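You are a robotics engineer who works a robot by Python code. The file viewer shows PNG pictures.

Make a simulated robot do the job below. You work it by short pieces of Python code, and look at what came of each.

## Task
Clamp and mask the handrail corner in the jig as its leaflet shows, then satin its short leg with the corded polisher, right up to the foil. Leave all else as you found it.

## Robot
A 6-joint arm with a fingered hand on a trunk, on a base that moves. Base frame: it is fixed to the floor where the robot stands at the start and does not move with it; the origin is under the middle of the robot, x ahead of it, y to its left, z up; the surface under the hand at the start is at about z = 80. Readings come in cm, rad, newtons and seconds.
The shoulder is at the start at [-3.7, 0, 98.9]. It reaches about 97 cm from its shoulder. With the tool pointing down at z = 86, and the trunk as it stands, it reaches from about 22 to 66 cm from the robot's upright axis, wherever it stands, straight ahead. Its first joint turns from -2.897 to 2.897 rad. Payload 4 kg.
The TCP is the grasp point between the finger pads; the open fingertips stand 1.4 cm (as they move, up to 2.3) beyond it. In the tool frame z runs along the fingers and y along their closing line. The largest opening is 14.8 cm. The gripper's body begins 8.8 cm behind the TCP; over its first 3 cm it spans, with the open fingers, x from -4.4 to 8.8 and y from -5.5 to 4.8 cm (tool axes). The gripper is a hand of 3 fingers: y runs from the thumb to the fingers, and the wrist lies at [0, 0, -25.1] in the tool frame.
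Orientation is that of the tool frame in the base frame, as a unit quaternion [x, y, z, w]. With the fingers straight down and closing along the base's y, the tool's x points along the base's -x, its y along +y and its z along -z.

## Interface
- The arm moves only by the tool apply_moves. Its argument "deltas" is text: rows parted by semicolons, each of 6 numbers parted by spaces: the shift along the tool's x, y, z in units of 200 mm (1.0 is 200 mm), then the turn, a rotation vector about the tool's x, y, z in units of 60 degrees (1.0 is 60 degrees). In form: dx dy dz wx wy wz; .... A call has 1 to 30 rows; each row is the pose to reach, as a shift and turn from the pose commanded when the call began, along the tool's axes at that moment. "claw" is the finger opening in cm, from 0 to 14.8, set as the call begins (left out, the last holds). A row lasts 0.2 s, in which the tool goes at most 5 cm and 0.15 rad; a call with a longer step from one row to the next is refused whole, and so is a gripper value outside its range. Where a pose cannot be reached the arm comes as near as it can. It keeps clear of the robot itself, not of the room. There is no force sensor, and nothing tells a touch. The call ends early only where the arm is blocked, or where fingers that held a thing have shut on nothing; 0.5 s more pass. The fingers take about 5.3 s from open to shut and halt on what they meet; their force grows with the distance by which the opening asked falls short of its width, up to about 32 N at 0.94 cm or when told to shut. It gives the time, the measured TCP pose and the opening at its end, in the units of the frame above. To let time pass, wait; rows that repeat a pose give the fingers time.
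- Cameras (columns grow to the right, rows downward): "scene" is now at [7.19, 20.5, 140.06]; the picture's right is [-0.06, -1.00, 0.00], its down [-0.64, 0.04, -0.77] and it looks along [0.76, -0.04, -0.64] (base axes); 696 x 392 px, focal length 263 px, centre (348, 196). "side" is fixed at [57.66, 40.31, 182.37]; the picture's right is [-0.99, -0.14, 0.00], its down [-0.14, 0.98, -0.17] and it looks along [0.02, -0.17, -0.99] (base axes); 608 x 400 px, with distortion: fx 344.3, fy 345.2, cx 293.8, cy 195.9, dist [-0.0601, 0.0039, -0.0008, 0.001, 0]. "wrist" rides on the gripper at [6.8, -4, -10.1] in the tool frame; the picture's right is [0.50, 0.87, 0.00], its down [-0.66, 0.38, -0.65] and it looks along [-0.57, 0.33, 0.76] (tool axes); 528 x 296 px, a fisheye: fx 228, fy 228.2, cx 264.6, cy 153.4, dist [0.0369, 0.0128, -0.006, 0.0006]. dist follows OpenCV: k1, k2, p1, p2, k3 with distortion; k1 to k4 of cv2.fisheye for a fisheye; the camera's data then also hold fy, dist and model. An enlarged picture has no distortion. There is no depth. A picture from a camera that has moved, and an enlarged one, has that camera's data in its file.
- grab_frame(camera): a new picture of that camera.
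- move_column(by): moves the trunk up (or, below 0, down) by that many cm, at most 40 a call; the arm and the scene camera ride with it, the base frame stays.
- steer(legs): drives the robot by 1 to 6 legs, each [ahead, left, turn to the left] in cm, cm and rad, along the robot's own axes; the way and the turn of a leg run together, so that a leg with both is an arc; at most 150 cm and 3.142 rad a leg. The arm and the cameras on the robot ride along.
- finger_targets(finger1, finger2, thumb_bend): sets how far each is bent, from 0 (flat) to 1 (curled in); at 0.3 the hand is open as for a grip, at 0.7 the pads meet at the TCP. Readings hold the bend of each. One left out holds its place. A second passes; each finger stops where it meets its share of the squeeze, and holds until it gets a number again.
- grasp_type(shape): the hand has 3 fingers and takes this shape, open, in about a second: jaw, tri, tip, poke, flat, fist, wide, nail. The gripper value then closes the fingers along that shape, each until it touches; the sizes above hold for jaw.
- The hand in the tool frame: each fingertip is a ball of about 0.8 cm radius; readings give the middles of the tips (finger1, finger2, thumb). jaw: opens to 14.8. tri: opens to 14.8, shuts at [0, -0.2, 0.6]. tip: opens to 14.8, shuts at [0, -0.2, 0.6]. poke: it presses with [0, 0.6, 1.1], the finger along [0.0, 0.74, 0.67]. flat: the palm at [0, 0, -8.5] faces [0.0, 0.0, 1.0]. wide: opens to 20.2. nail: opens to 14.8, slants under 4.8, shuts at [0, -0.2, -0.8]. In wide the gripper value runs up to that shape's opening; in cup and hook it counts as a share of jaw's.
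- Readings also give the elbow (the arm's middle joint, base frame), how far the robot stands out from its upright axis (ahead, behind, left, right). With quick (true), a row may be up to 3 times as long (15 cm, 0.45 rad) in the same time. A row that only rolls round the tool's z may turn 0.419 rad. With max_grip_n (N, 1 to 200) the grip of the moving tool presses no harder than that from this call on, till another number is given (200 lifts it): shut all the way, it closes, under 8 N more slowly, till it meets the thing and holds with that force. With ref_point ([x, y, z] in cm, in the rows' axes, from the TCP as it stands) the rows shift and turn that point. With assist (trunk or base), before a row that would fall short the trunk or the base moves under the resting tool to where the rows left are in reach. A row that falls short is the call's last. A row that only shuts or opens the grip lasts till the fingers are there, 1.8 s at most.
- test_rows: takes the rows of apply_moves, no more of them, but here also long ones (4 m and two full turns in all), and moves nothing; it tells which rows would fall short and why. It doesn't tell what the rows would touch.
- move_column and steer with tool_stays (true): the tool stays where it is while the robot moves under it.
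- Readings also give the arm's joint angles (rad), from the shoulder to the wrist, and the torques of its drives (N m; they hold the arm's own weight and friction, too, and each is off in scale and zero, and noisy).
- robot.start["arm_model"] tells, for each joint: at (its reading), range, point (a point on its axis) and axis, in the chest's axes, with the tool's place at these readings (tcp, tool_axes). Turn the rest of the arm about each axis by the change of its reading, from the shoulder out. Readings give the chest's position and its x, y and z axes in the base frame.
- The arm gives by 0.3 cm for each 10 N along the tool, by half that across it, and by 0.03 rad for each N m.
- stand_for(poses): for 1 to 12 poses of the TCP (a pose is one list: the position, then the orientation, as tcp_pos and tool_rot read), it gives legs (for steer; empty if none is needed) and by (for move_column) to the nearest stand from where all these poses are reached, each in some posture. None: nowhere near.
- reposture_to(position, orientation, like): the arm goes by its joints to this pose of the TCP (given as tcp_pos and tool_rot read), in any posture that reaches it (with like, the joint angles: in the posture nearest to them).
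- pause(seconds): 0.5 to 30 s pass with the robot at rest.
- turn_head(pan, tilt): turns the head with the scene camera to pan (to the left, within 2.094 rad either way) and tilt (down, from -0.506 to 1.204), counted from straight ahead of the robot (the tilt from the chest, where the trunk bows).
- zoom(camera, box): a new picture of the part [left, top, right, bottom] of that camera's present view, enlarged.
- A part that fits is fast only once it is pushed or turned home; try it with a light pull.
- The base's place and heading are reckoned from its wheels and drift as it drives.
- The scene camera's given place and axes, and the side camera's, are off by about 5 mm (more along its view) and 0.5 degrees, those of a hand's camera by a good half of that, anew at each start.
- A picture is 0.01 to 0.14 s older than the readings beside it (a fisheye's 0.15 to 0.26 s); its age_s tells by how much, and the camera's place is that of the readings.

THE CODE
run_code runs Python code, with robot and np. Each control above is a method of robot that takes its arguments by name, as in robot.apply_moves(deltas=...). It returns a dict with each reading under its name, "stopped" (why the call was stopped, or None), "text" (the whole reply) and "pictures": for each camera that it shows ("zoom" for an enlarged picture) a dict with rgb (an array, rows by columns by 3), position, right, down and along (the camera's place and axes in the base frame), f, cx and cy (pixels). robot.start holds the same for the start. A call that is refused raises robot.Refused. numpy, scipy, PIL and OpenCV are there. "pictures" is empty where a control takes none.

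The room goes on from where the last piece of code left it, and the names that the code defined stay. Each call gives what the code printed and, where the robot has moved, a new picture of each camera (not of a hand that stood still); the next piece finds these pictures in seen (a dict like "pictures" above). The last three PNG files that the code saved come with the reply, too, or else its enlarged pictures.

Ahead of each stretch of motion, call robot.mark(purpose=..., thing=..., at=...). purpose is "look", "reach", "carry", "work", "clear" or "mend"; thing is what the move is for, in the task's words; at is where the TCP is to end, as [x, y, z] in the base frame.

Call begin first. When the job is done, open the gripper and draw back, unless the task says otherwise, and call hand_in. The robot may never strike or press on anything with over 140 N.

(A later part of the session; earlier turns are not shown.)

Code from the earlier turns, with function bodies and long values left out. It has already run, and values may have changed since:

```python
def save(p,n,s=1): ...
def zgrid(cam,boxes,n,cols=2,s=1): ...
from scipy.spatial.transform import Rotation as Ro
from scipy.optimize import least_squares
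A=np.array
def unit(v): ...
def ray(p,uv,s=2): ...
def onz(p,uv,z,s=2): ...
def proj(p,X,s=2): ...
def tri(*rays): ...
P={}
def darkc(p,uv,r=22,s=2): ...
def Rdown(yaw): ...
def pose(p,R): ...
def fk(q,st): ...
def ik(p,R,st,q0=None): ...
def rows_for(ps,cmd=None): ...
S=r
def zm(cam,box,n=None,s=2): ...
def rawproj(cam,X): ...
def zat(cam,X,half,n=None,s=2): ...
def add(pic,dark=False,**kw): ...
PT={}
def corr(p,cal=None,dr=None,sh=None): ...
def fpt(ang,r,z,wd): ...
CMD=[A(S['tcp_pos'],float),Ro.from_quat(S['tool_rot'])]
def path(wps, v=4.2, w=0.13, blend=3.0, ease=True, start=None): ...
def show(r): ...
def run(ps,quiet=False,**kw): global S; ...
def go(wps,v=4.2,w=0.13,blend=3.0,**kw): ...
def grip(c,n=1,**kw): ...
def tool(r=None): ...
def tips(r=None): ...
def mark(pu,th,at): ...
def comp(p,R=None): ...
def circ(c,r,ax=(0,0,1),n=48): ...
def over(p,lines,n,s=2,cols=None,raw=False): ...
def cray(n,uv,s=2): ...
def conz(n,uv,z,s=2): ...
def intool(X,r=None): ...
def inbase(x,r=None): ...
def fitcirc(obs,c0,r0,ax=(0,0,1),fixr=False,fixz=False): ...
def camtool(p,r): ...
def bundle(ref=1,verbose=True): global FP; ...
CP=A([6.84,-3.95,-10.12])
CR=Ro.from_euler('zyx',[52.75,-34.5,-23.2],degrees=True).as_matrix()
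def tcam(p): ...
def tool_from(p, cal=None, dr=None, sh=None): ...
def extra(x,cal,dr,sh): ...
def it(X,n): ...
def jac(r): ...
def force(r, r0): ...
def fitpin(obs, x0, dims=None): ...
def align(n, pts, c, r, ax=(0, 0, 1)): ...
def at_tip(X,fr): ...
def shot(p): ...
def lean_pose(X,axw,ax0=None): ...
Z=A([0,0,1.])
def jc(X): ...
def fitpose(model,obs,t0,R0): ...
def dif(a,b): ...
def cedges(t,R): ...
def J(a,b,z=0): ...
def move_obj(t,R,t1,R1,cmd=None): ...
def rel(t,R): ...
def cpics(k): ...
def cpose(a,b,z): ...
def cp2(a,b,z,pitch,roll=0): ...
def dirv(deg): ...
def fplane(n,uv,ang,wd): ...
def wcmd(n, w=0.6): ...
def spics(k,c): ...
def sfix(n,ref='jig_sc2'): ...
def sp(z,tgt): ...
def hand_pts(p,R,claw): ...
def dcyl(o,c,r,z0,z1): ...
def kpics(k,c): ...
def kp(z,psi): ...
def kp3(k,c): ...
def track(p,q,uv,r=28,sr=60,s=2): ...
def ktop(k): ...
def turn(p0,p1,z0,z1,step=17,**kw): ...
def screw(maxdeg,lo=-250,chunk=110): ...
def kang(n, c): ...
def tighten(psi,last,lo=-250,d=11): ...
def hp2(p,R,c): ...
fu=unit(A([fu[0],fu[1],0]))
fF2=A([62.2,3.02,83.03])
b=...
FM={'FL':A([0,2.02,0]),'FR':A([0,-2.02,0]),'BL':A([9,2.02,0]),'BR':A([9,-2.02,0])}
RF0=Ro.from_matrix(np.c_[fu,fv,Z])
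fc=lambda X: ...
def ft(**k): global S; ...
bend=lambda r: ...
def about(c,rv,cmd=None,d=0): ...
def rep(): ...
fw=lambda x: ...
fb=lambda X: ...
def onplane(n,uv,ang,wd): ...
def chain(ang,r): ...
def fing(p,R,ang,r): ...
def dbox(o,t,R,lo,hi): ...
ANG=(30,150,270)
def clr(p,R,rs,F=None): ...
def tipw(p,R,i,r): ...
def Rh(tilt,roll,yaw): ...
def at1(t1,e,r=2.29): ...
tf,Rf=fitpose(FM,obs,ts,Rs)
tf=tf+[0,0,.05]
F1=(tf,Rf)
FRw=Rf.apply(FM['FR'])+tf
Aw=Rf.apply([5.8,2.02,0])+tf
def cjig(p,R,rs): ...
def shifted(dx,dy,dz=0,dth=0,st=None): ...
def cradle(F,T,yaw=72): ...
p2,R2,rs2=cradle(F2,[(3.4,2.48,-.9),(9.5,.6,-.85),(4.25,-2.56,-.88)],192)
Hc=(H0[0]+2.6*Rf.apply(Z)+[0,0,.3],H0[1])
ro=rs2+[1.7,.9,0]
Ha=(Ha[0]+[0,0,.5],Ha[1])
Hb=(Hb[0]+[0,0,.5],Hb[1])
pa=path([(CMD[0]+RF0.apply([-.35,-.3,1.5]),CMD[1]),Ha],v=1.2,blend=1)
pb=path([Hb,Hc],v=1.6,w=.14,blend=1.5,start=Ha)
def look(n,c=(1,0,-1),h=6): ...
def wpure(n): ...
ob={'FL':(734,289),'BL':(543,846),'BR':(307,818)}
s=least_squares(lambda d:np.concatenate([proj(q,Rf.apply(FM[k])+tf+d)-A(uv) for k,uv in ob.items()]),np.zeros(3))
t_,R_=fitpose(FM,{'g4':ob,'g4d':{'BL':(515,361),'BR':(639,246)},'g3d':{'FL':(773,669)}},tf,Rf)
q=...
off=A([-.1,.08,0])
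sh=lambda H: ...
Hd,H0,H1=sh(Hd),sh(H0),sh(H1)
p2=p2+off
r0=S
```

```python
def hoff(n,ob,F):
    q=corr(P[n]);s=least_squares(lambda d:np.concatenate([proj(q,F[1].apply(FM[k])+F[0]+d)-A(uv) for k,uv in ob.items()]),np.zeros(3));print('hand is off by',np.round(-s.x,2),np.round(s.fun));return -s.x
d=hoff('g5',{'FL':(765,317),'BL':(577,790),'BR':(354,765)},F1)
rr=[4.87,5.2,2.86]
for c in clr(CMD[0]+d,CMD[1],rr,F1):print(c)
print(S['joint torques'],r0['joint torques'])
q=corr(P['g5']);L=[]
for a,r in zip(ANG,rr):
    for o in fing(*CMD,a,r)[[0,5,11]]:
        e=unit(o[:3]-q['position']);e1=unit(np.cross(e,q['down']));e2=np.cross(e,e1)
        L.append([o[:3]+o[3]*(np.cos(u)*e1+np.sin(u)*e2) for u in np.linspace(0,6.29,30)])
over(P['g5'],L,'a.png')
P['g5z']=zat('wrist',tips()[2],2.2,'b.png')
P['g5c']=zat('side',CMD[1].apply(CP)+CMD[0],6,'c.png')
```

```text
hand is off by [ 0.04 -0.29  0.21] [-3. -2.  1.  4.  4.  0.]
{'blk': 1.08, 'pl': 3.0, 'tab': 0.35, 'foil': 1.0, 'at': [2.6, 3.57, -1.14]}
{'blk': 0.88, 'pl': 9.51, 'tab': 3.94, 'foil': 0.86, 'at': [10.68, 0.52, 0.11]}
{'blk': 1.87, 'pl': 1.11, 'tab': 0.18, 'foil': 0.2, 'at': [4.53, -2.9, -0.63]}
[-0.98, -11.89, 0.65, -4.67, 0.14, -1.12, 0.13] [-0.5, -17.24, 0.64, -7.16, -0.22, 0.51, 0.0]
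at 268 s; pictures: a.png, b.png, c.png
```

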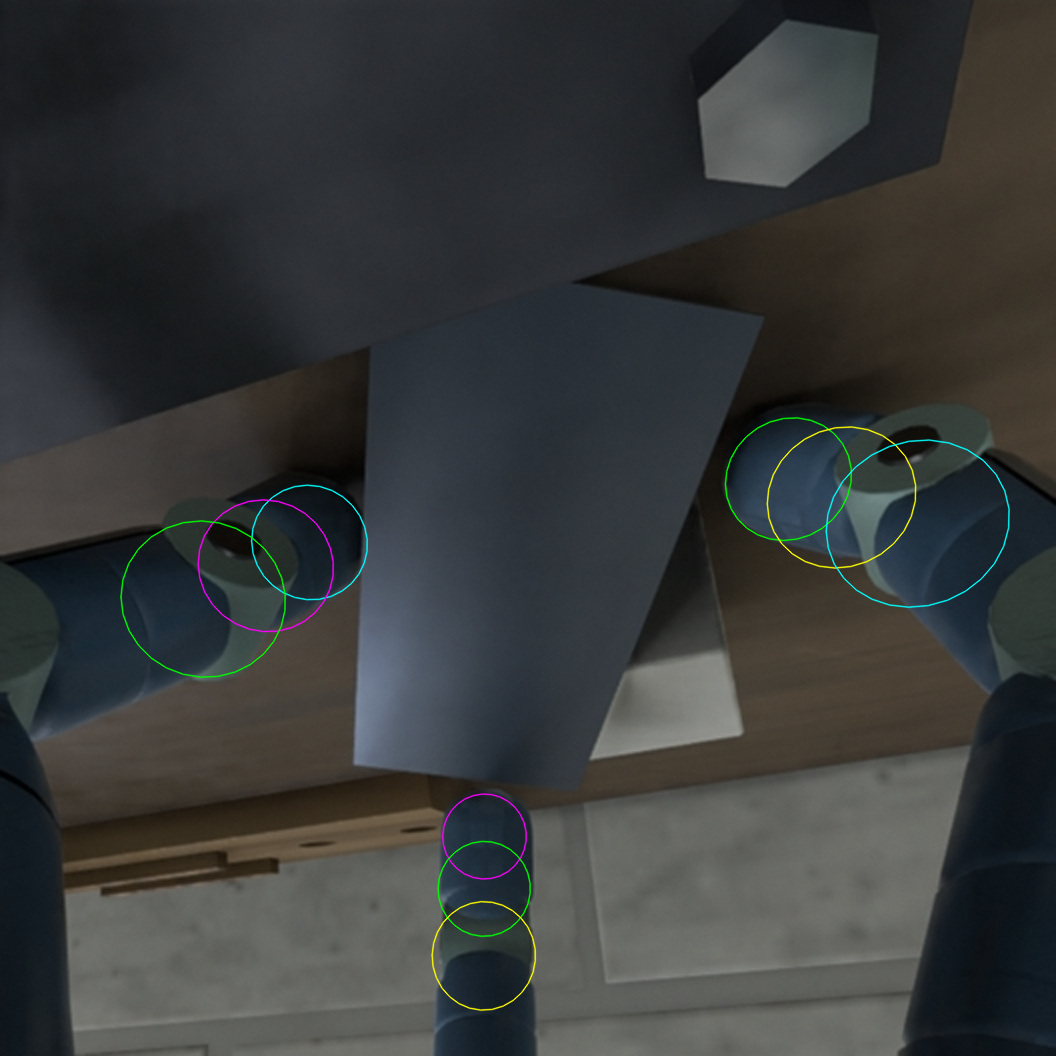

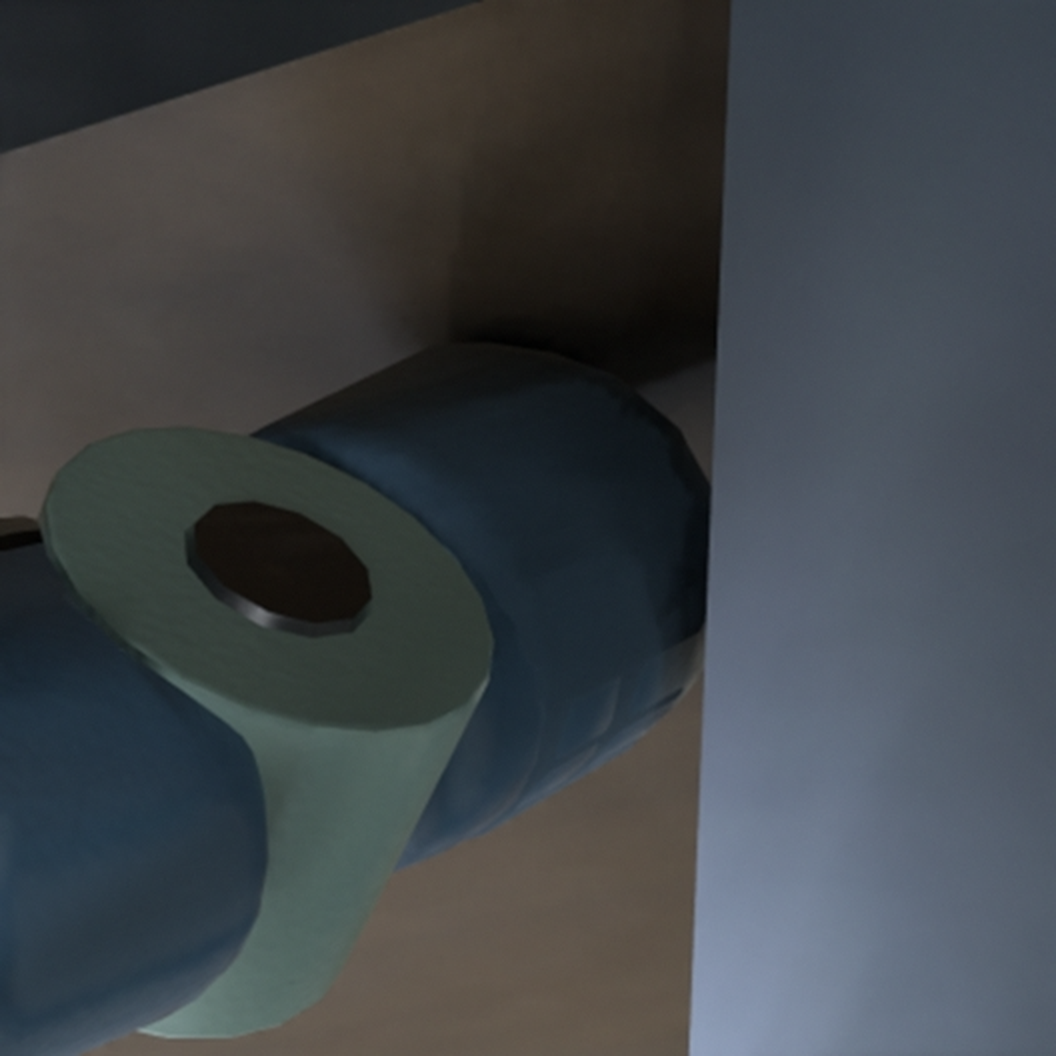

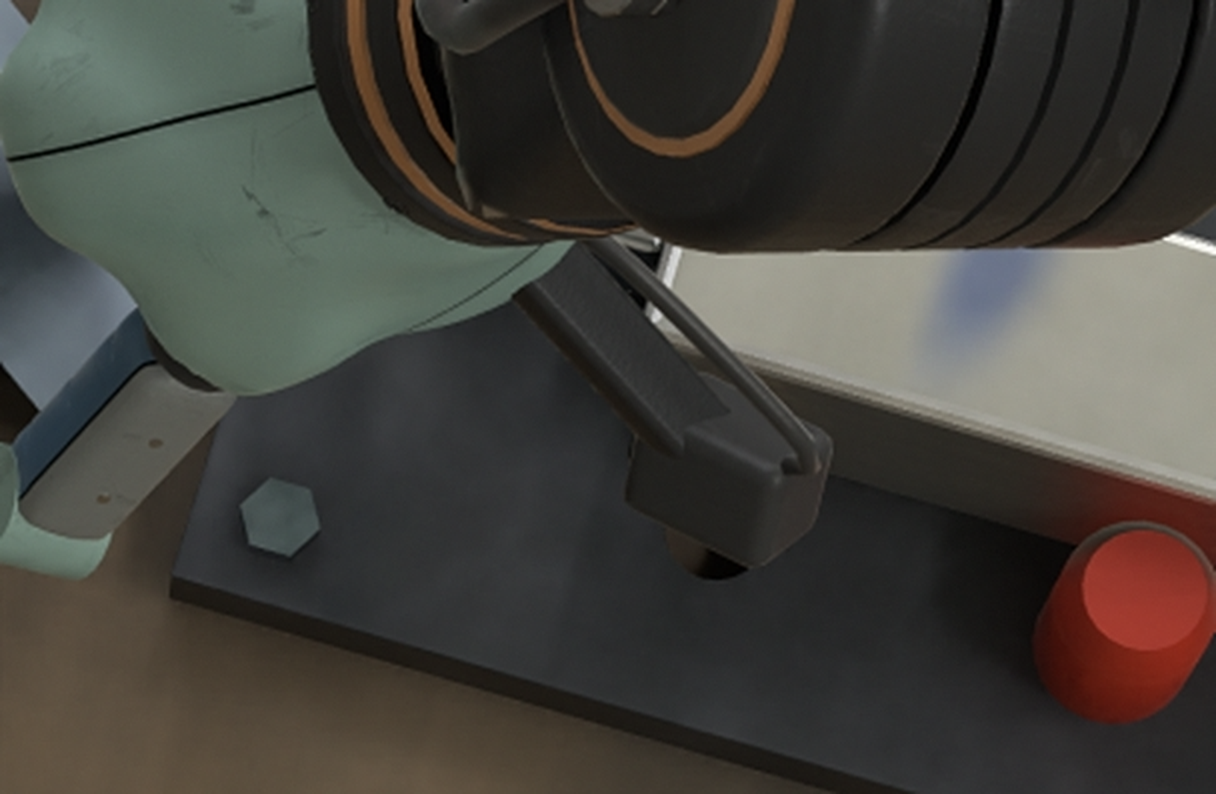

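```python
d0=A([.2,-.12,0])
F2=about(FRw,-unit(Aw-FRw)*np.radians(12),F1)
p2,R2,rs2=cradle(F2,[(3.35,2.5,-.85),(9.52,.6,-.8),(4.45,-2.58,-.8)],192)
X=Rf.apply([4.62,-2.58,0])+tf;X=X+Rf.apply(Z)*((fw([0,0,-2.12])[2]-X[2])/Rf.apply(Z)[2])
H1=(X-CMD[1].apply(fpt(270,2.84,.6,0)),CMD[1])
print(rs2,H1[0]-d0-CMD[0])
for c in clr(*H1,rr,F1):print(c)
for c in clr(p2,R2,rr,F2):print(c)
for c in clr(p2,R2,rs2,F2):print(c)
assert min(c['tab'] for c in clr(p2,R2,rr,F2))>.1
a=(CMD[0]+[0,0,.25],CMD[1]);b=(H1[0]-d0,H1[1]);c=(p2-d0,R2)
run([a,((a[0]+b[0])/2,b[1]),b]+path([c],v=.15,w=.03,start=b))
look('g6');wpure('g6');print(force(S,r0))
```

```text
[3.29 4.15 2.71] [0.1  0.03 0.24]
{'blk': 1.1, 'pl': 3.21, 'tab': 0.38, 'foil': 1.32, 'at': [2.69, 3.87, -1.22]}
{'blk': 0.91, 'pl': 9.73, 'tab': 3.97, 'foil': 0.94, 'at': [10.76, 0.82, 0.04]}
{'blk': 1.64, 'pl': 1.24, 'tab': 0.21, 'foil': -0.06, 'at': [4.61, -2.6, -0.71]}
{'blk': 1.03, 'pl': 3.06, 'tab': -0.06, 'foil': 1.05, 'at': [2.35, 3.73, -0.87]}
{'blk': 0.79, 'pl': 9.53, 'tab': 3.85, 'foil': 0.89, 'at': [10.55, 0.76, -0.8]}
{'blk': 2.1, 'pl': 1.62, 'tab': 0.62, 'foil': 0.09, 'at': [4.4, -2.72, -0.8]}
{'blk': 0.35, 'pl': 3.21, 'tab': 0.37, 'foil': -0.01, 'at': [3.35, 2.5, -0.85]}
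{'blk': 0.27, 'pl': 8.56, 'tab': 3.33, 'foil': -0.01, 'at': [9.52, 0.6, -0.8]}
{'blk': 1.99, 'pl': 1.69, 'tab': 0.65, 'foil': -0.03, 'at': [4.45, -2.58, -0.8]}
Traceback (most recent call last):
  File "code110", line 10, in <module>
    assert min(c['tab'] for c in clr(p2,R2,rr,F2))>.1
           ^^^^^^^^^^^^^^^^^^^^^^^^^^^^^^^^^^^^^^^^^^
AssertionError
at 268 s; pictures: none, as the robot has not moved
```

```python
a=(CMD[0]+[0,0,.25],CMD[1]);b=(H1[0]-d0,H1[1]);c=(p2-d0,R2)
print([x['tab'] for x in clr(p2,R2,(3.95,5.2,2.75),F2)])
run([a,b],quiet=True)
ft(finger1=bend(3.95),thumb_bend=bend(2.72))
go([c],v=.15,w=.03)
look('g6');wpure('g6');print(force(S,r0))
```

```text
[0.19, 3.85, 0.64]
t 269.8 tcp [64.39, 2.11, 82.48] err [ 0.25 -0.05  0.06] rot [-0.21 -0.09  0.04] w 4.62 stopped None
  bend [0.53, 0.46, 0.55] tips [[3.41, 2.02, 0.64], [-4.49, 2.63, 0.68], [0.01, -3.07, 0.44]] 
  q [-0.627, 0.202, 0.0, 2.295, -1.52, 0.494, 1.286] tau [0.17, -15.86, 0.63, -4.79, -0.01, 0.23, -0.04] chest [15.79, -9.02, 99.47]
t 271.5 tcp [64.06, 1.9, 82.44] err [ 0.18 -0.25 -0.03] rot [0.37 0.04 0.26] w 4.21 stopped None
  bend [0.53, 0.46, 0.61] tips [[3.28, 1.96, 0.57], [-4.49, 2.63, 0.68], [-0.02, -2.57, 0.74]] 
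  q [-0.66, 0.237, 0.0, 2.199, -1.197, 0.611, 0.984] tau [-0.15, -19.9, 0.58, -7.21, -0.21, 0.41, -0.07] chest [15.79, -9.02, 99.47]
[[ 1.94  2.75 -2.08]
 [ 6.58 -2.48  1.39]
 [ 0.52 -2.67 -1.81]] [3.82 5.2  2.57]
[-2.79 -1.13  6.32]
at 272 s; pictures: scene, wrist, side, a.png, b.png, c.png
```

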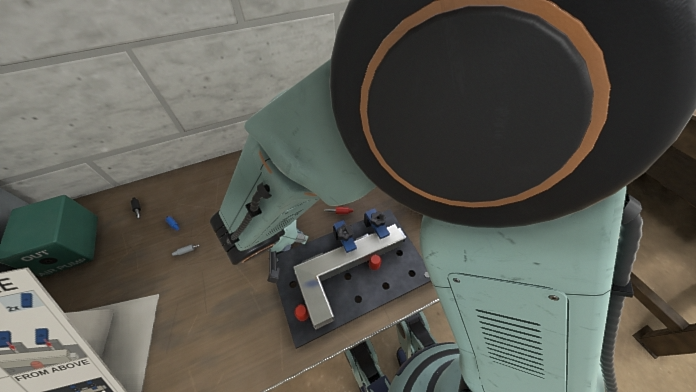

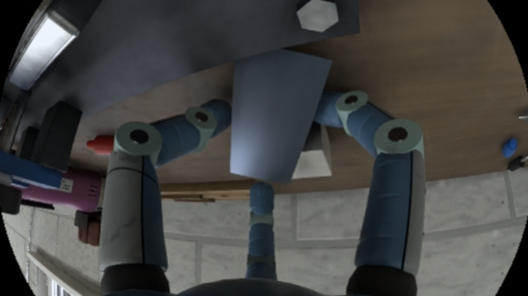

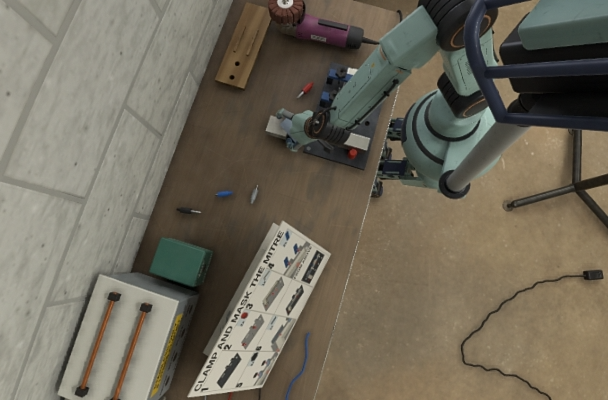

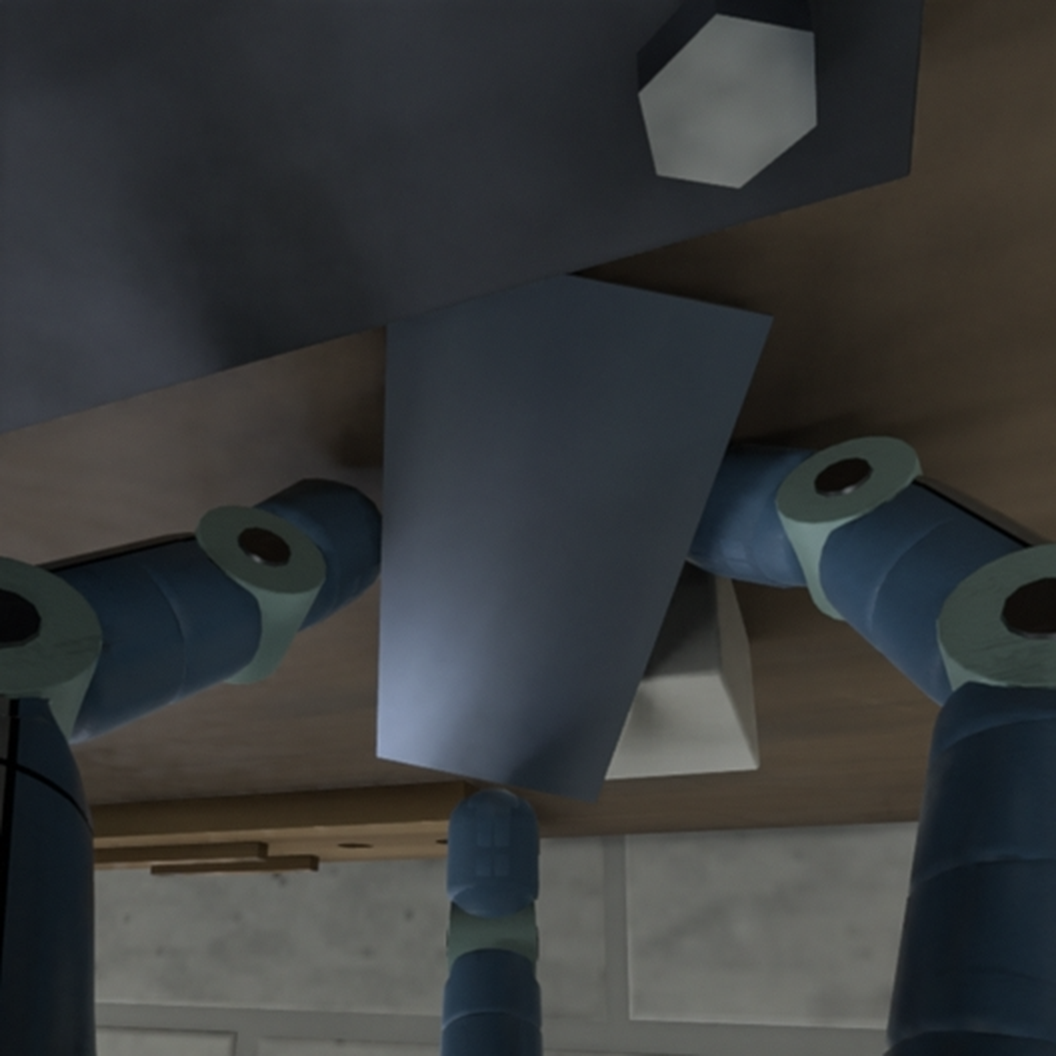

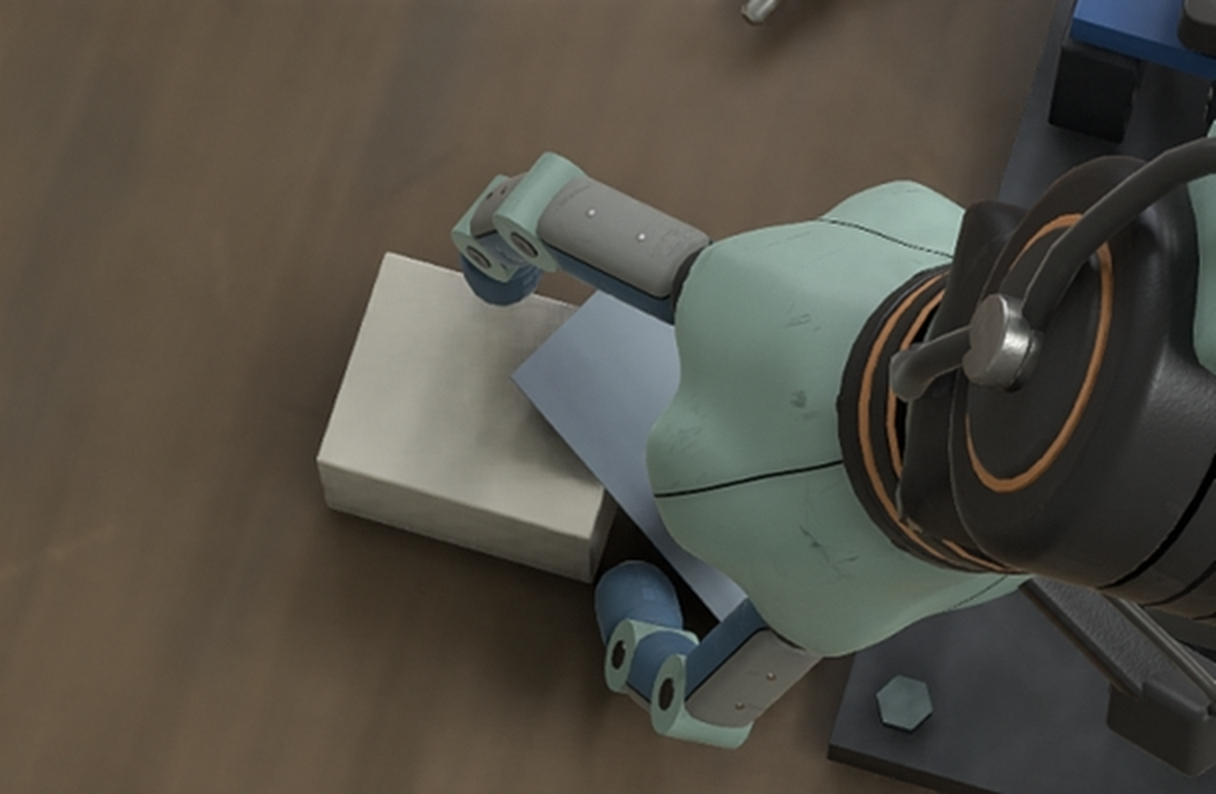

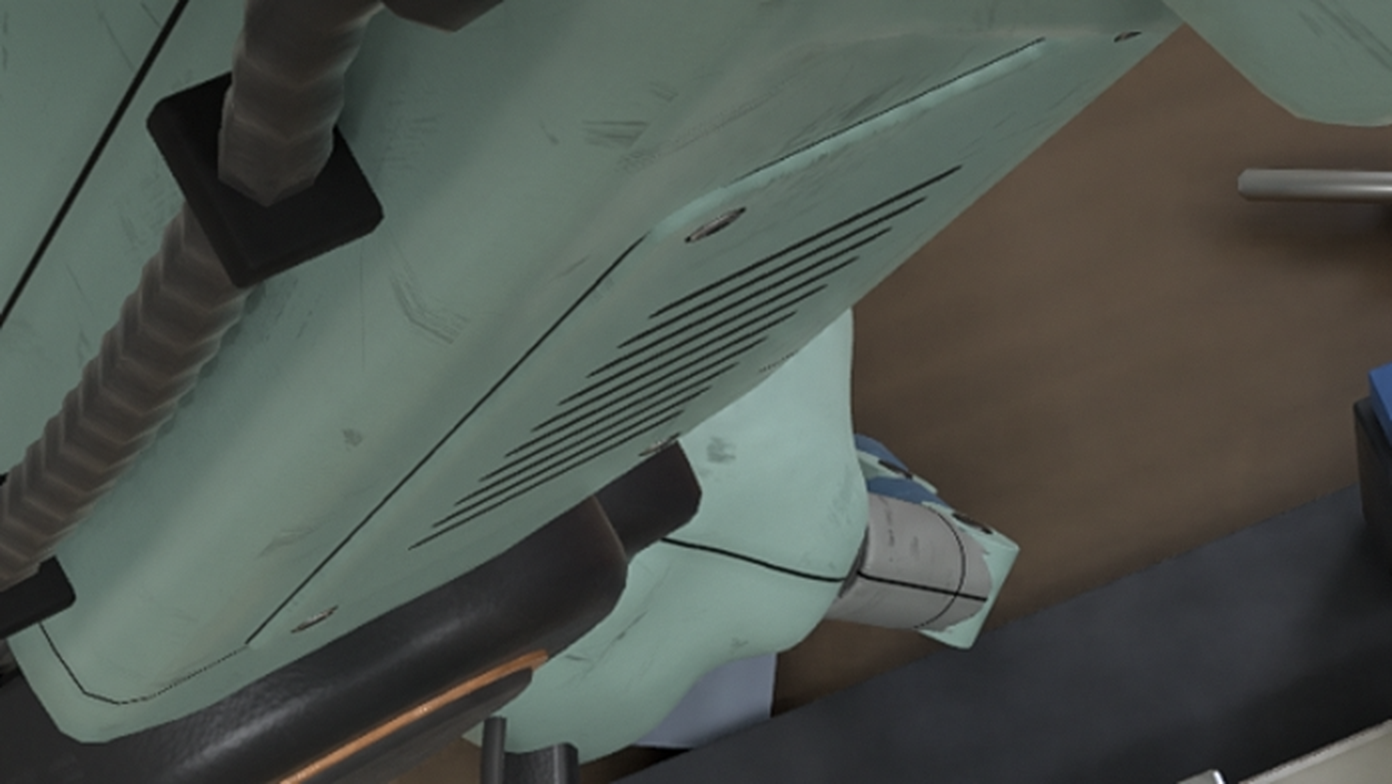

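```python
def refit(n,ob,F,extra={}):
    t,R=fitpose(FM,{n:ob,**extra},*F);print([fc(R.apply(FM[k])+t).tolist() for k in FM],(RF0.inv()*R).as_euler('ZYX',degrees=True));return t,R
def rnow(): f=A(S['fingertips']);return np.hypot(f[:,0],f[:,1])
def camfix(n,pts):
    q=corr(P[n]);s=least_squares(lambda d:np.concatenate([proj(q,A(X)-d)-A(uv) for X,uv in pts]),np.zeros(3));print('hand off',np.round(s.x,2),np.round(s.fun));return s.x
bBL=fw([9.42,2.62,-.1]);bFL=fw([3.18,2.6,-.1])
dd4=camfix('g4',[(PT['cBL'],(895,109)),(bBL,(718,803)),(bFL,(698,677))])
dd5=camfix('g5',[(PT['cBL'],(940,162)),(bBL,(742,734)),(bFL,(725,649))])
dd6=camfix('g6',[(PT['cBL'],(909,175)),(bBL,(758,769)),(bFL,(724,675))])
for n,ob,dd in(('g4',{'FL':(734,289),'BL':(543,846),'BR':(307,818)},dd4),('g5',{'FL':(765,317),'BL':(577,790),'BR':(354,765)},dd5),('g6',{'FL':(773,317),'BL':(596,802),'BR':(377,756)},dd6)):
    P[n+'x']=dict(P[n],position=P[n]['position']+dd)
    G=refit(n+'x',ob,F1,{n+'d':{'BL':(515,361) if n!='g6' else (511,378)}})
for c in clr(CMD[0]+dd6,CMD[1],(3.88,5.2,2.66),G):print(c)
P['g6z']=zat('wrist',tips()[2],2.2,'b.png')
```

```text
hand off [-0.07 -0.02  0.19] [ 4.  1. -4. -1. -4. -2.]
hand off [-0.28 -0.21  0.4 ] [ 0. -0.  1. -3. -1.  2.]
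hand off [-0.08 -0.03  0.2 ] [ 3.  1. -0. -1. -5. -1.]
res [ 0. -0. -1. -1.  6.  0.  2. -4.]
[[-1.36, 3.73, -2.44], [-3.08, 0.15, -3.17], [5.72, -0.42, 1.25], [4.0, -4.0, 0.53]] [-30.4  -24.21  11.29]
res [ 0. -0. -0. -2.  6.  0.  3. -7.]
[[-1.34, 3.73, -2.41], [-3.1, 0.17, -3.15], [5.72, -0.51, 1.21], [3.97, -4.07, 0.48]] [-30.97 -23.77  11.49]
res [ 0. -0. -0. -1.  5.  1.  3. -4.]
[[-1.57, 3.91, -2.36], [-3.22, 0.28, -3.03], [5.67, -0.03, 1.24], [4.03, -3.66, 0.57]] [-28.56 -23.59  10.38]
{'blk': 0.75, 'pl': 3.01, 'tab': 0.4, 'foil': 0.15, 'at': [3.18, 2.53, -1.03]}
{'blk': 0.99, 'pl': 9.33, 'tab': 4.05, 'foil': 0.83, 'at': [10.65, 0.26, 0.12]}
{'blk': 2.24, 'pl': 1.7, 'tab': 0.86, 'foil': 0.09, 'at': [4.51, -2.93, -0.11]}
at 272 s; pictures: b.png
```

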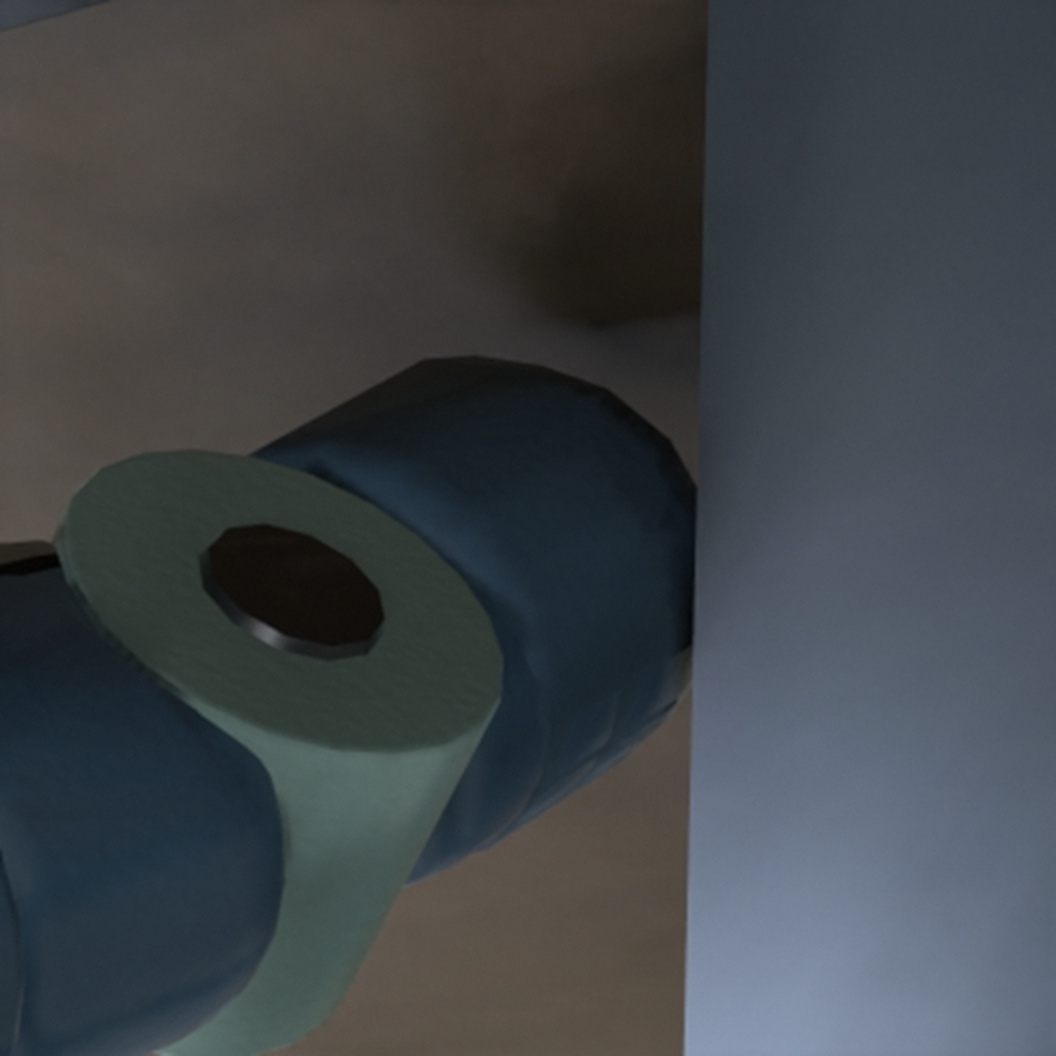

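```python
def handfrom(n):
    p=P[n];M=np.c_[p['right'],p['down'],p['along']];R=M@CR.T;return A(p['position'])-R@CP,Ro.from_matrix(R)
G5=refit('g5x',{'FL':(765,317),'BL':(577,790),'BR':(354,765)},F1,{'g5d':{'BL':(515,361)}})
h5=handfrom('g5x');print(clr(*h5,(4.87,5.2,2.86),G5)[2],fc(tipw(*h5,2,2.86)))
for T in([(3.0,2.55,-.88),(9.68,1.1,-.5),(5.2,-2.58,-.85)],[(2.8,2.55,-.88),(9.68,1.2,-.5),(5.5,-2.52,-.98)],[(2.5,2.55,-.85),(9.68,1.2,-.5),(5.3,-2.55,-.9)]):
    p3,R3,rs3=cradle(G,T,192);print(rs3,ik(p3,R3,S),cjig(p3,R3,rs3),[np.round(np.degrees(np.arctan2(*G[1].inv().apply(R3.apply(fpt(a,1,0,0)))[[1,0]]))) for a in ANG])
    for c in clr(p3,R3,rs3,G):print('  ',c)
```

```text
res [ 0. -0. -0. -2.  6.  0.  3. -7.]
[[-1.34, 3.73, -2.41], [-3.1, 0.17, -3.15], [5.72, -0.51, 1.21], [3.97, -4.07, 0.48]] [-30.97 -23.77  11.49]
{'blk': 2.2, 'pl': 1.1, 'tab': 0.37, 'foil': 0.24, 'at': [4.4, -3.0, -0.47]} [ 0.14 -2.78 -1.97]
[3.83 4.07 2.58] (array([-0.59,  0.18,  0.  ,  2.28, -1.4 ,  0.41,  0.97]), 0.0) {'long': 1.12, 'short': 1.12, 'fence': 3.7, 'strap': 5.07, 'knob': 5.75, 'pin': 5.35} [np.float64(137.0), np.float64(17.0), np.float64(-103.0)]
   {'blk': 0.96, 'pl': 2.63, 'tab': 0.47, 'foil': -0.03, 'at': [3.0, 2.55, -0.88]}
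   {'blk': 0.19, 'pl': 8.9, 'tab': 3.25, 'foil': -0.01, 'at': [9.68, 1.1, -0.5]}
   {'blk': 1.22, 'pl': 2.02, 'tab': 0.53, 'foil': 0.02, 'at': [5.2, -2.58, -0.85]}
[4.12 3.98 2.44] (array([-0.57,  0.18,  0.  ,  2.3 , -1.52,  0.38,  1.03]), 0.0) {'long': 0.8, 'short': 0.8, 'fence': 3.14, 'strap': 4.78, 'knob': 5.67, 'pin': 5.28} [np.float64(140.0), np.float64(19.0), np.float64(-100.0)]
   {'blk': 1.14, 'pl': 2.38, 'tab': 0.39, 'foil': -0.08, 'at': [2.8, 2.55, -0.88]}
   {'blk': 0.2, 'pl': 8.95, 'tab': 3.26, 'foil': -0.01, 'at': [9.68, 1.2, -0.5]}
   {'blk': 0.9, 'pl': 2.17, 'tab': 0.54, 'foil': 0.04, 'at': [5.5, -2.52, -0.98]}
[4.24 4.2  2.39] (array([-0.58,  0.18,  0.  ,  2.3 , -1.46,  0.38,  0.97]), 0.0) {'long': 0.93, 'short': 0.93, 'fence': 3.33, 'strap': 4.84, 'knob': 5.64, 'pin': 5.22} [np.float64(140.0), np.float64(20.0), np.float64(-100.0)]
   {'blk': 1.43, 'pl': 2.19, 'tab': 0.3, 'foil': -0.09, 'at': [2.5, 2.55, -0.85]}
   {'blk': 0.2, 'pl': 8.95, 'tab': 3.26, 'foil': -0.02, 'at': [9.68, 1.2, -0.5]}
   {'blk': 1.11, 'pl': 2.08, 'tab': 0.53, 'foil': 0.03, 'at': [5.3, -2.55, -0.9]}
at 272 s; pictures: none, as the robot has not moved
```

```python
p3,R3,rs3=cradle(G,[(2.9,2.6,-.85),(9.7,1.1,-.42),(5.25,-2.53,-.97)],192);print(rs3)
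ro3=(4.6,4.9,3.0)
a=(p3-dd6,R3);ps=path([a],v=.3,w=.05)
for q in ps: print([(c['blk'],c['tab'],c['foil']) for c in clr(q[0]+dd6,q[1],ro3,G)])
assert min(c['foil'] for q in ps for c in clr(q[0]+dd6,q[1],ro3,G))>.1
mark('mend','foil',a[0])
ft(finger1=bend(4.2),finger2=bend(ro3[1]),thumb_bend=bend(ro3[2]))
run(ps,max_grip_n=1)
look('g7');wpure('g7');print(force(S,r0))
```

```text
[3.96 4.1  2.5 ]
[(1.13, 0.22, 0.63), (0.83, 3.89, 0.54), (2.43, 0.76, 0.4)]
[(1.17, 0.23, 0.61), (0.81, 3.87, 0.56), (2.31, 0.7, 0.39)]
[(1.24, 0.26, 0.57), (0.78, 3.84, 0.59), (2.14, 0.62, 0.39)]
[(1.31, 0.28, 0.52), (0.75, 3.81, 0.61), (1.96, 0.54, 0.41)]
[(1.37, 0.3, 0.47), (0.72, 3.78, 0.63), (1.77, 0.46, 0.42)]
[(1.43, 0.32, 0.41), (0.7, 3.76, 0.65), (1.59, 0.38, 0.45)]
[(1.47, 0.34, 0.37), (0.69, 3.75, 0.67), (1.47, 0.32, 0.46)]
[(1.49, 0.34, 0.35), (0.68, 3.74, 0.67), (1.41, 0.3, 0.47)]
t 272.8 tcp [64.09, 1.98, 82.5] err [ 0.21 -0.17  0.03] rot [ 0.52 -0.02  0.1 ] w 4.97 stopped None
  bend [0.51, 0.47, 0.58] tips [[3.85, 2.18, 0.58], [-4.44, 2.49, 0.62], [0.01, -3.0, 0.59]] 
  q [-0.658, 0.234, 0.0, 2.201, -1.197, 0.607, 0.986] tau [-0.05, -16.26, 0.85, -4.39, 0.05, 0.37, -0.11] chest [15.77, -9.02, 99.47]
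t 274.7 tcp [64.54, 2.03, 82.26] err [ 0.11 -0.13  0.01] rot [0.05 0.39 0.11] w 4.72 stopped None
  bend [0.51, 0.47, 0.58] tips [[3.63, 2.22, 0.48], [-4.44, 2.49, 0.62], [-0.03, -2.86, 0.46]] 
  q [-0.572, 0.18, 0.0, 2.307, -1.548, 0.382, 1.096] tau [0.28, -16.21, 0.71, -5.89, -0.28, 0.12, -0.02] chest [15.75, -9.02, 99.47]
[[ 1.48  3.38 -1.95]
 [ 7.1  -1.45  1.26]
 [ 1.17 -2.87 -2.04]] [4.26 5.09 2.86]
[-0.77 -1.13 -2.15]
at 275 s; pictures: scene, wrist, side, a.png, b.png, c.png
```

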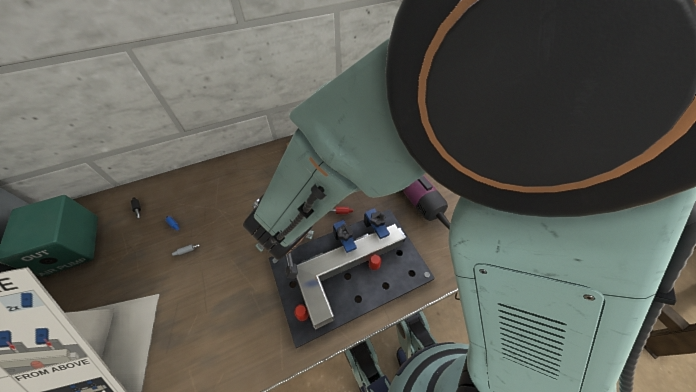

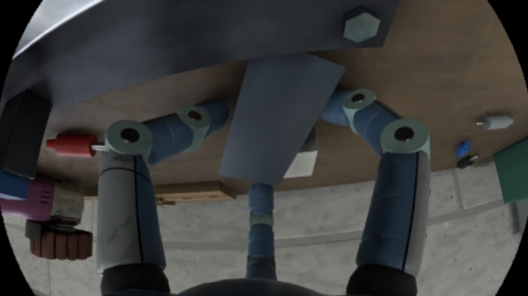

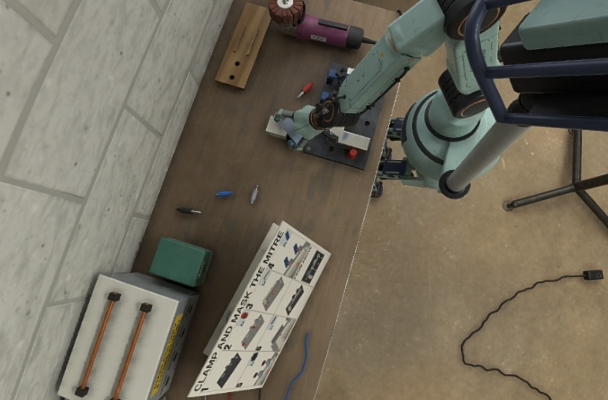

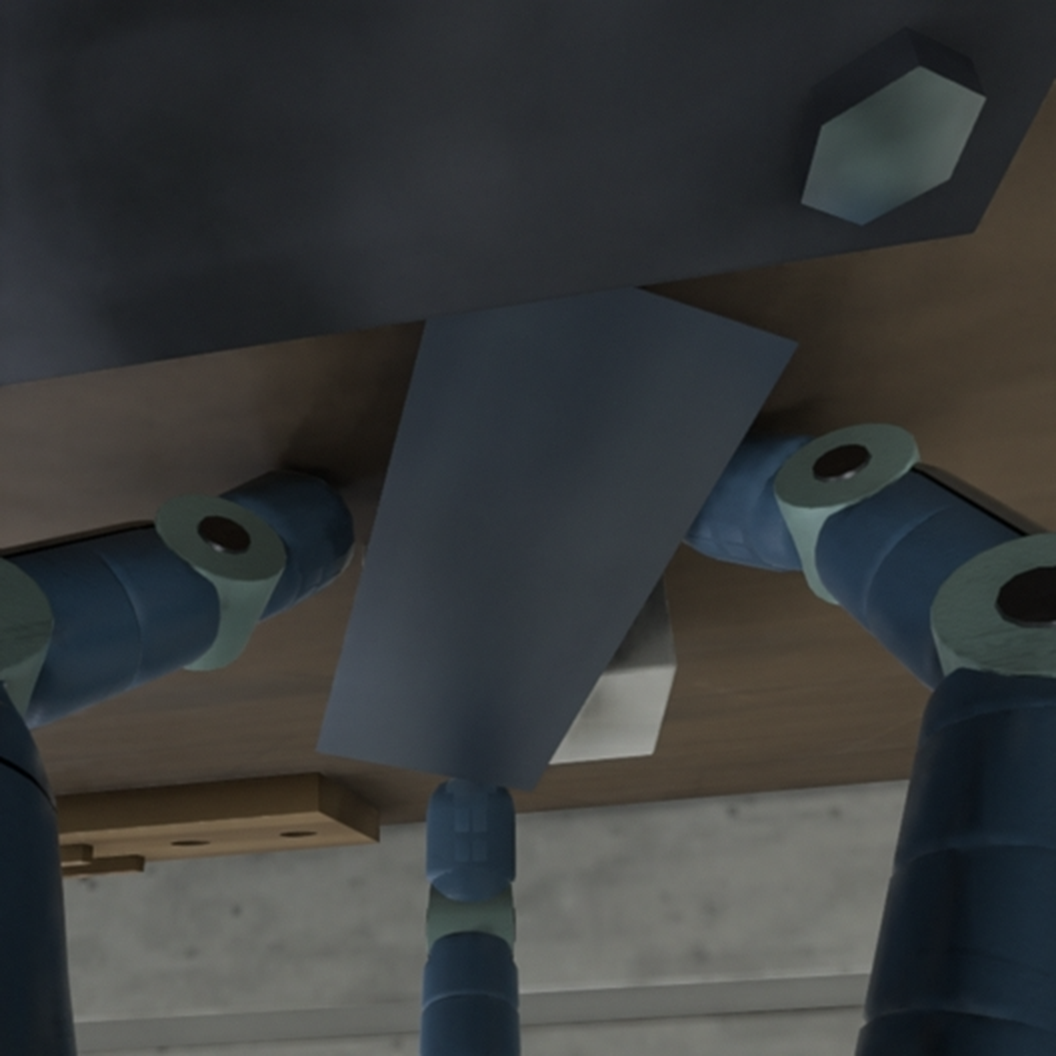

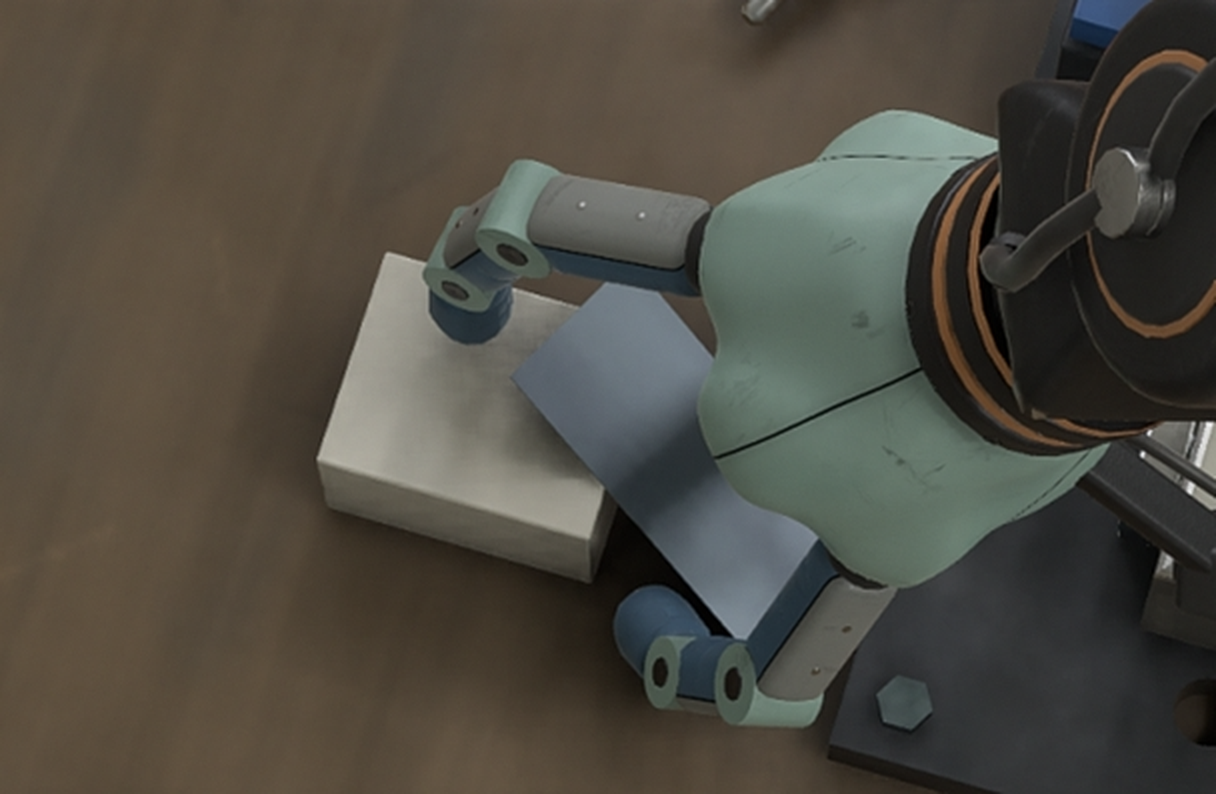

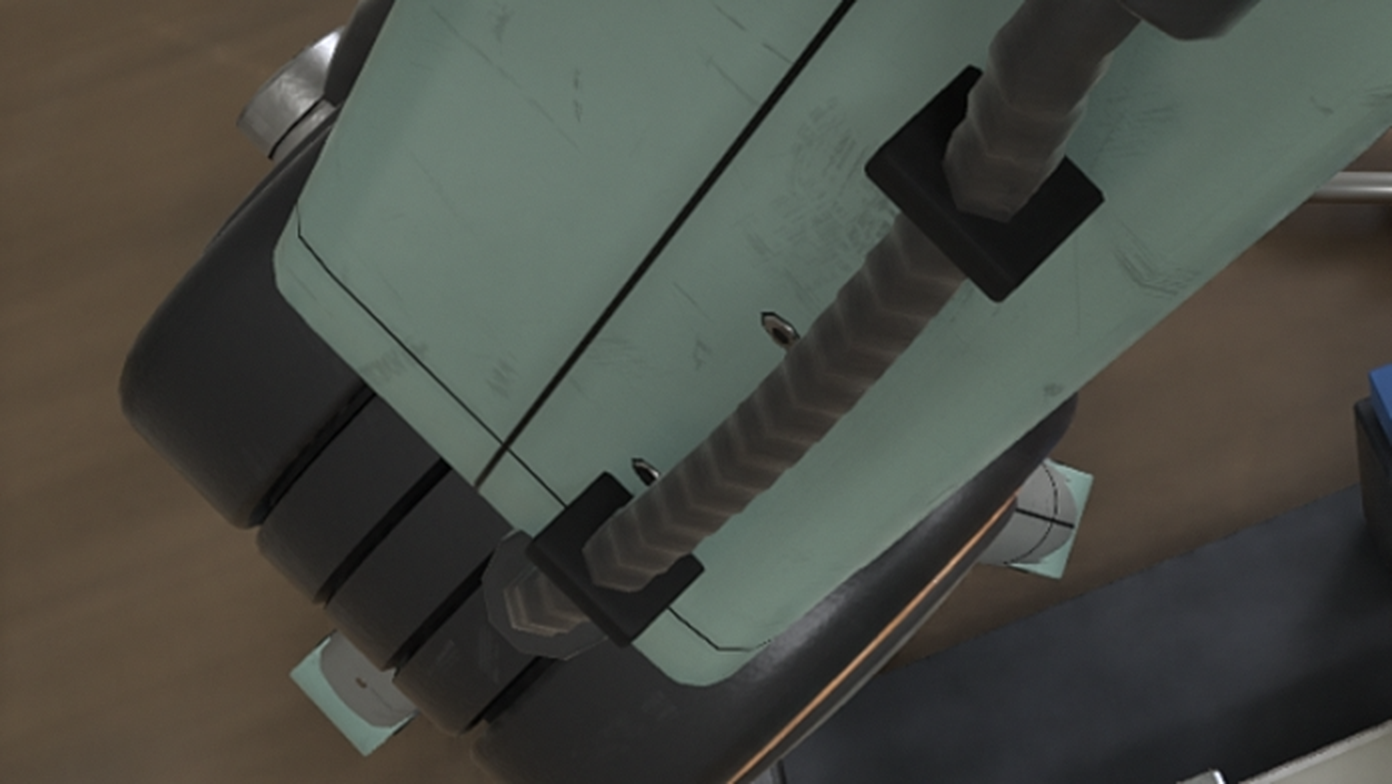

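```python
dd7=camfix('g7',[(PT['cBL'],(974,233)),(bBL,(654,753)),(bFL,(676,664))])
P['g7x']=dict(P['g7'],position=P['g7']['position']+dd7)
G7=refit('g7x',{'FL':(798,343),'BL':(533,791),'BR':(316,750)},G,{'g7d':{'BL':(511,378)}})
h7=handfrom('g7x')
for rr in((4.25,5.0,2.93),(4.0,4.2,2.5),(3.9,4.0,2.35)):
    for c in clr(*h7,rr,G7):print(c)
    print()
```

```text
hand off [-0.34 -0.1   0.24] [ 1.  1. -2. -4. -1.  2.]
res [-0.  0. -0. -2.  7.  0.  2. -6.]
[[-1.43, 3.97, -2.46], [-3.08, 0.36, -3.23], [5.69, -0.06, 1.27], [4.05, -3.67, 0.5]] [-29.51 -24.49  12.02]
{'blk': 1.44, 'pl': 2.27, 'tab': 0.45, 'foil': -0.17, 'at': [2.48, 2.53, -0.62]}
{'blk': 0.77, 'pl': 9.56, 'tab': 3.83, 'foil': 0.57, 'at': [10.38, 1.2, -0.22]}
{'blk': 1.63, 'pl': 1.63, 'tab': 0.36, 'foil': 0.51, 'at': [5.02, -3.19, -0.69]}

{'blk': 1.29, 'pl': 2.32, 'tab': 0.5, 'foil': -0.32, 'at': [2.67, 2.36, -0.62]}
{'blk': 0.36, 'pl': 8.78, 'tab': 3.42, 'foil': -0.16, 'at': [9.62, 0.95, -0.28]}
{'blk': 1.36, 'pl': 1.79, 'tab': 0.49, 'foil': 0.12, 'at': [5.11, -2.77, -0.67]}

{'blk': 1.24, 'pl': 2.35, 'tab': 0.52, 'foil': -0.37, 'at': [2.74, 2.29, -0.62]}
{'blk': 0.26, 'pl': 8.59, 'tab': 3.32, 'foil': -0.33, 'at': [9.43, 0.89, -0.29]}
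{'blk': 1.28, 'pl': 1.84, 'tab': 0.54, 'foil': -0.01, 'at': [5.14, -2.62, -0.66]}
at 275 s; pictures: none, as the robot has not moved
```

```python
run([(CMD[0]+[0,0,.02],CMD[1])],max_grip_n=4,quiet=True)
ft(finger1=bend(4.1),finger2=bend(4.2),thumb_bend=bend(2.35))
look('g8');wpure('g8');print(force(S,r0))
```

```text
t 275.9 tcp [64.56, 2.01, 82.27] err [ 0.13 -0.15  0.  ] rot [ 0.03  0.29 -0.  ] w 4.47 stopped None
  bend [0.52, 0.5, 0.59] tips [[3.53, 2.0, 0.64], [-3.9, 2.22, 0.57], [0.02, -2.78, 0.48]] 
  q [-0.571, 0.18, 0.0, 2.307, -1.552, 0.38, 1.1] tau [-0.63, -15.75, 0.88, -5.95, -0.26, 0.02, 0.05] chest [15.76, -9.03, 99.47]
[[ 1.54  3.13 -2.11]
 [ 6.59 -1.35  1.02]
 [ 1.21 -2.79 -2.05]] [4.06 4.49 2.78]
[-0.7   0.51 -3.07]
at 276 s; pictures: scene, wrist, side, a.png, b.png, c.png
```

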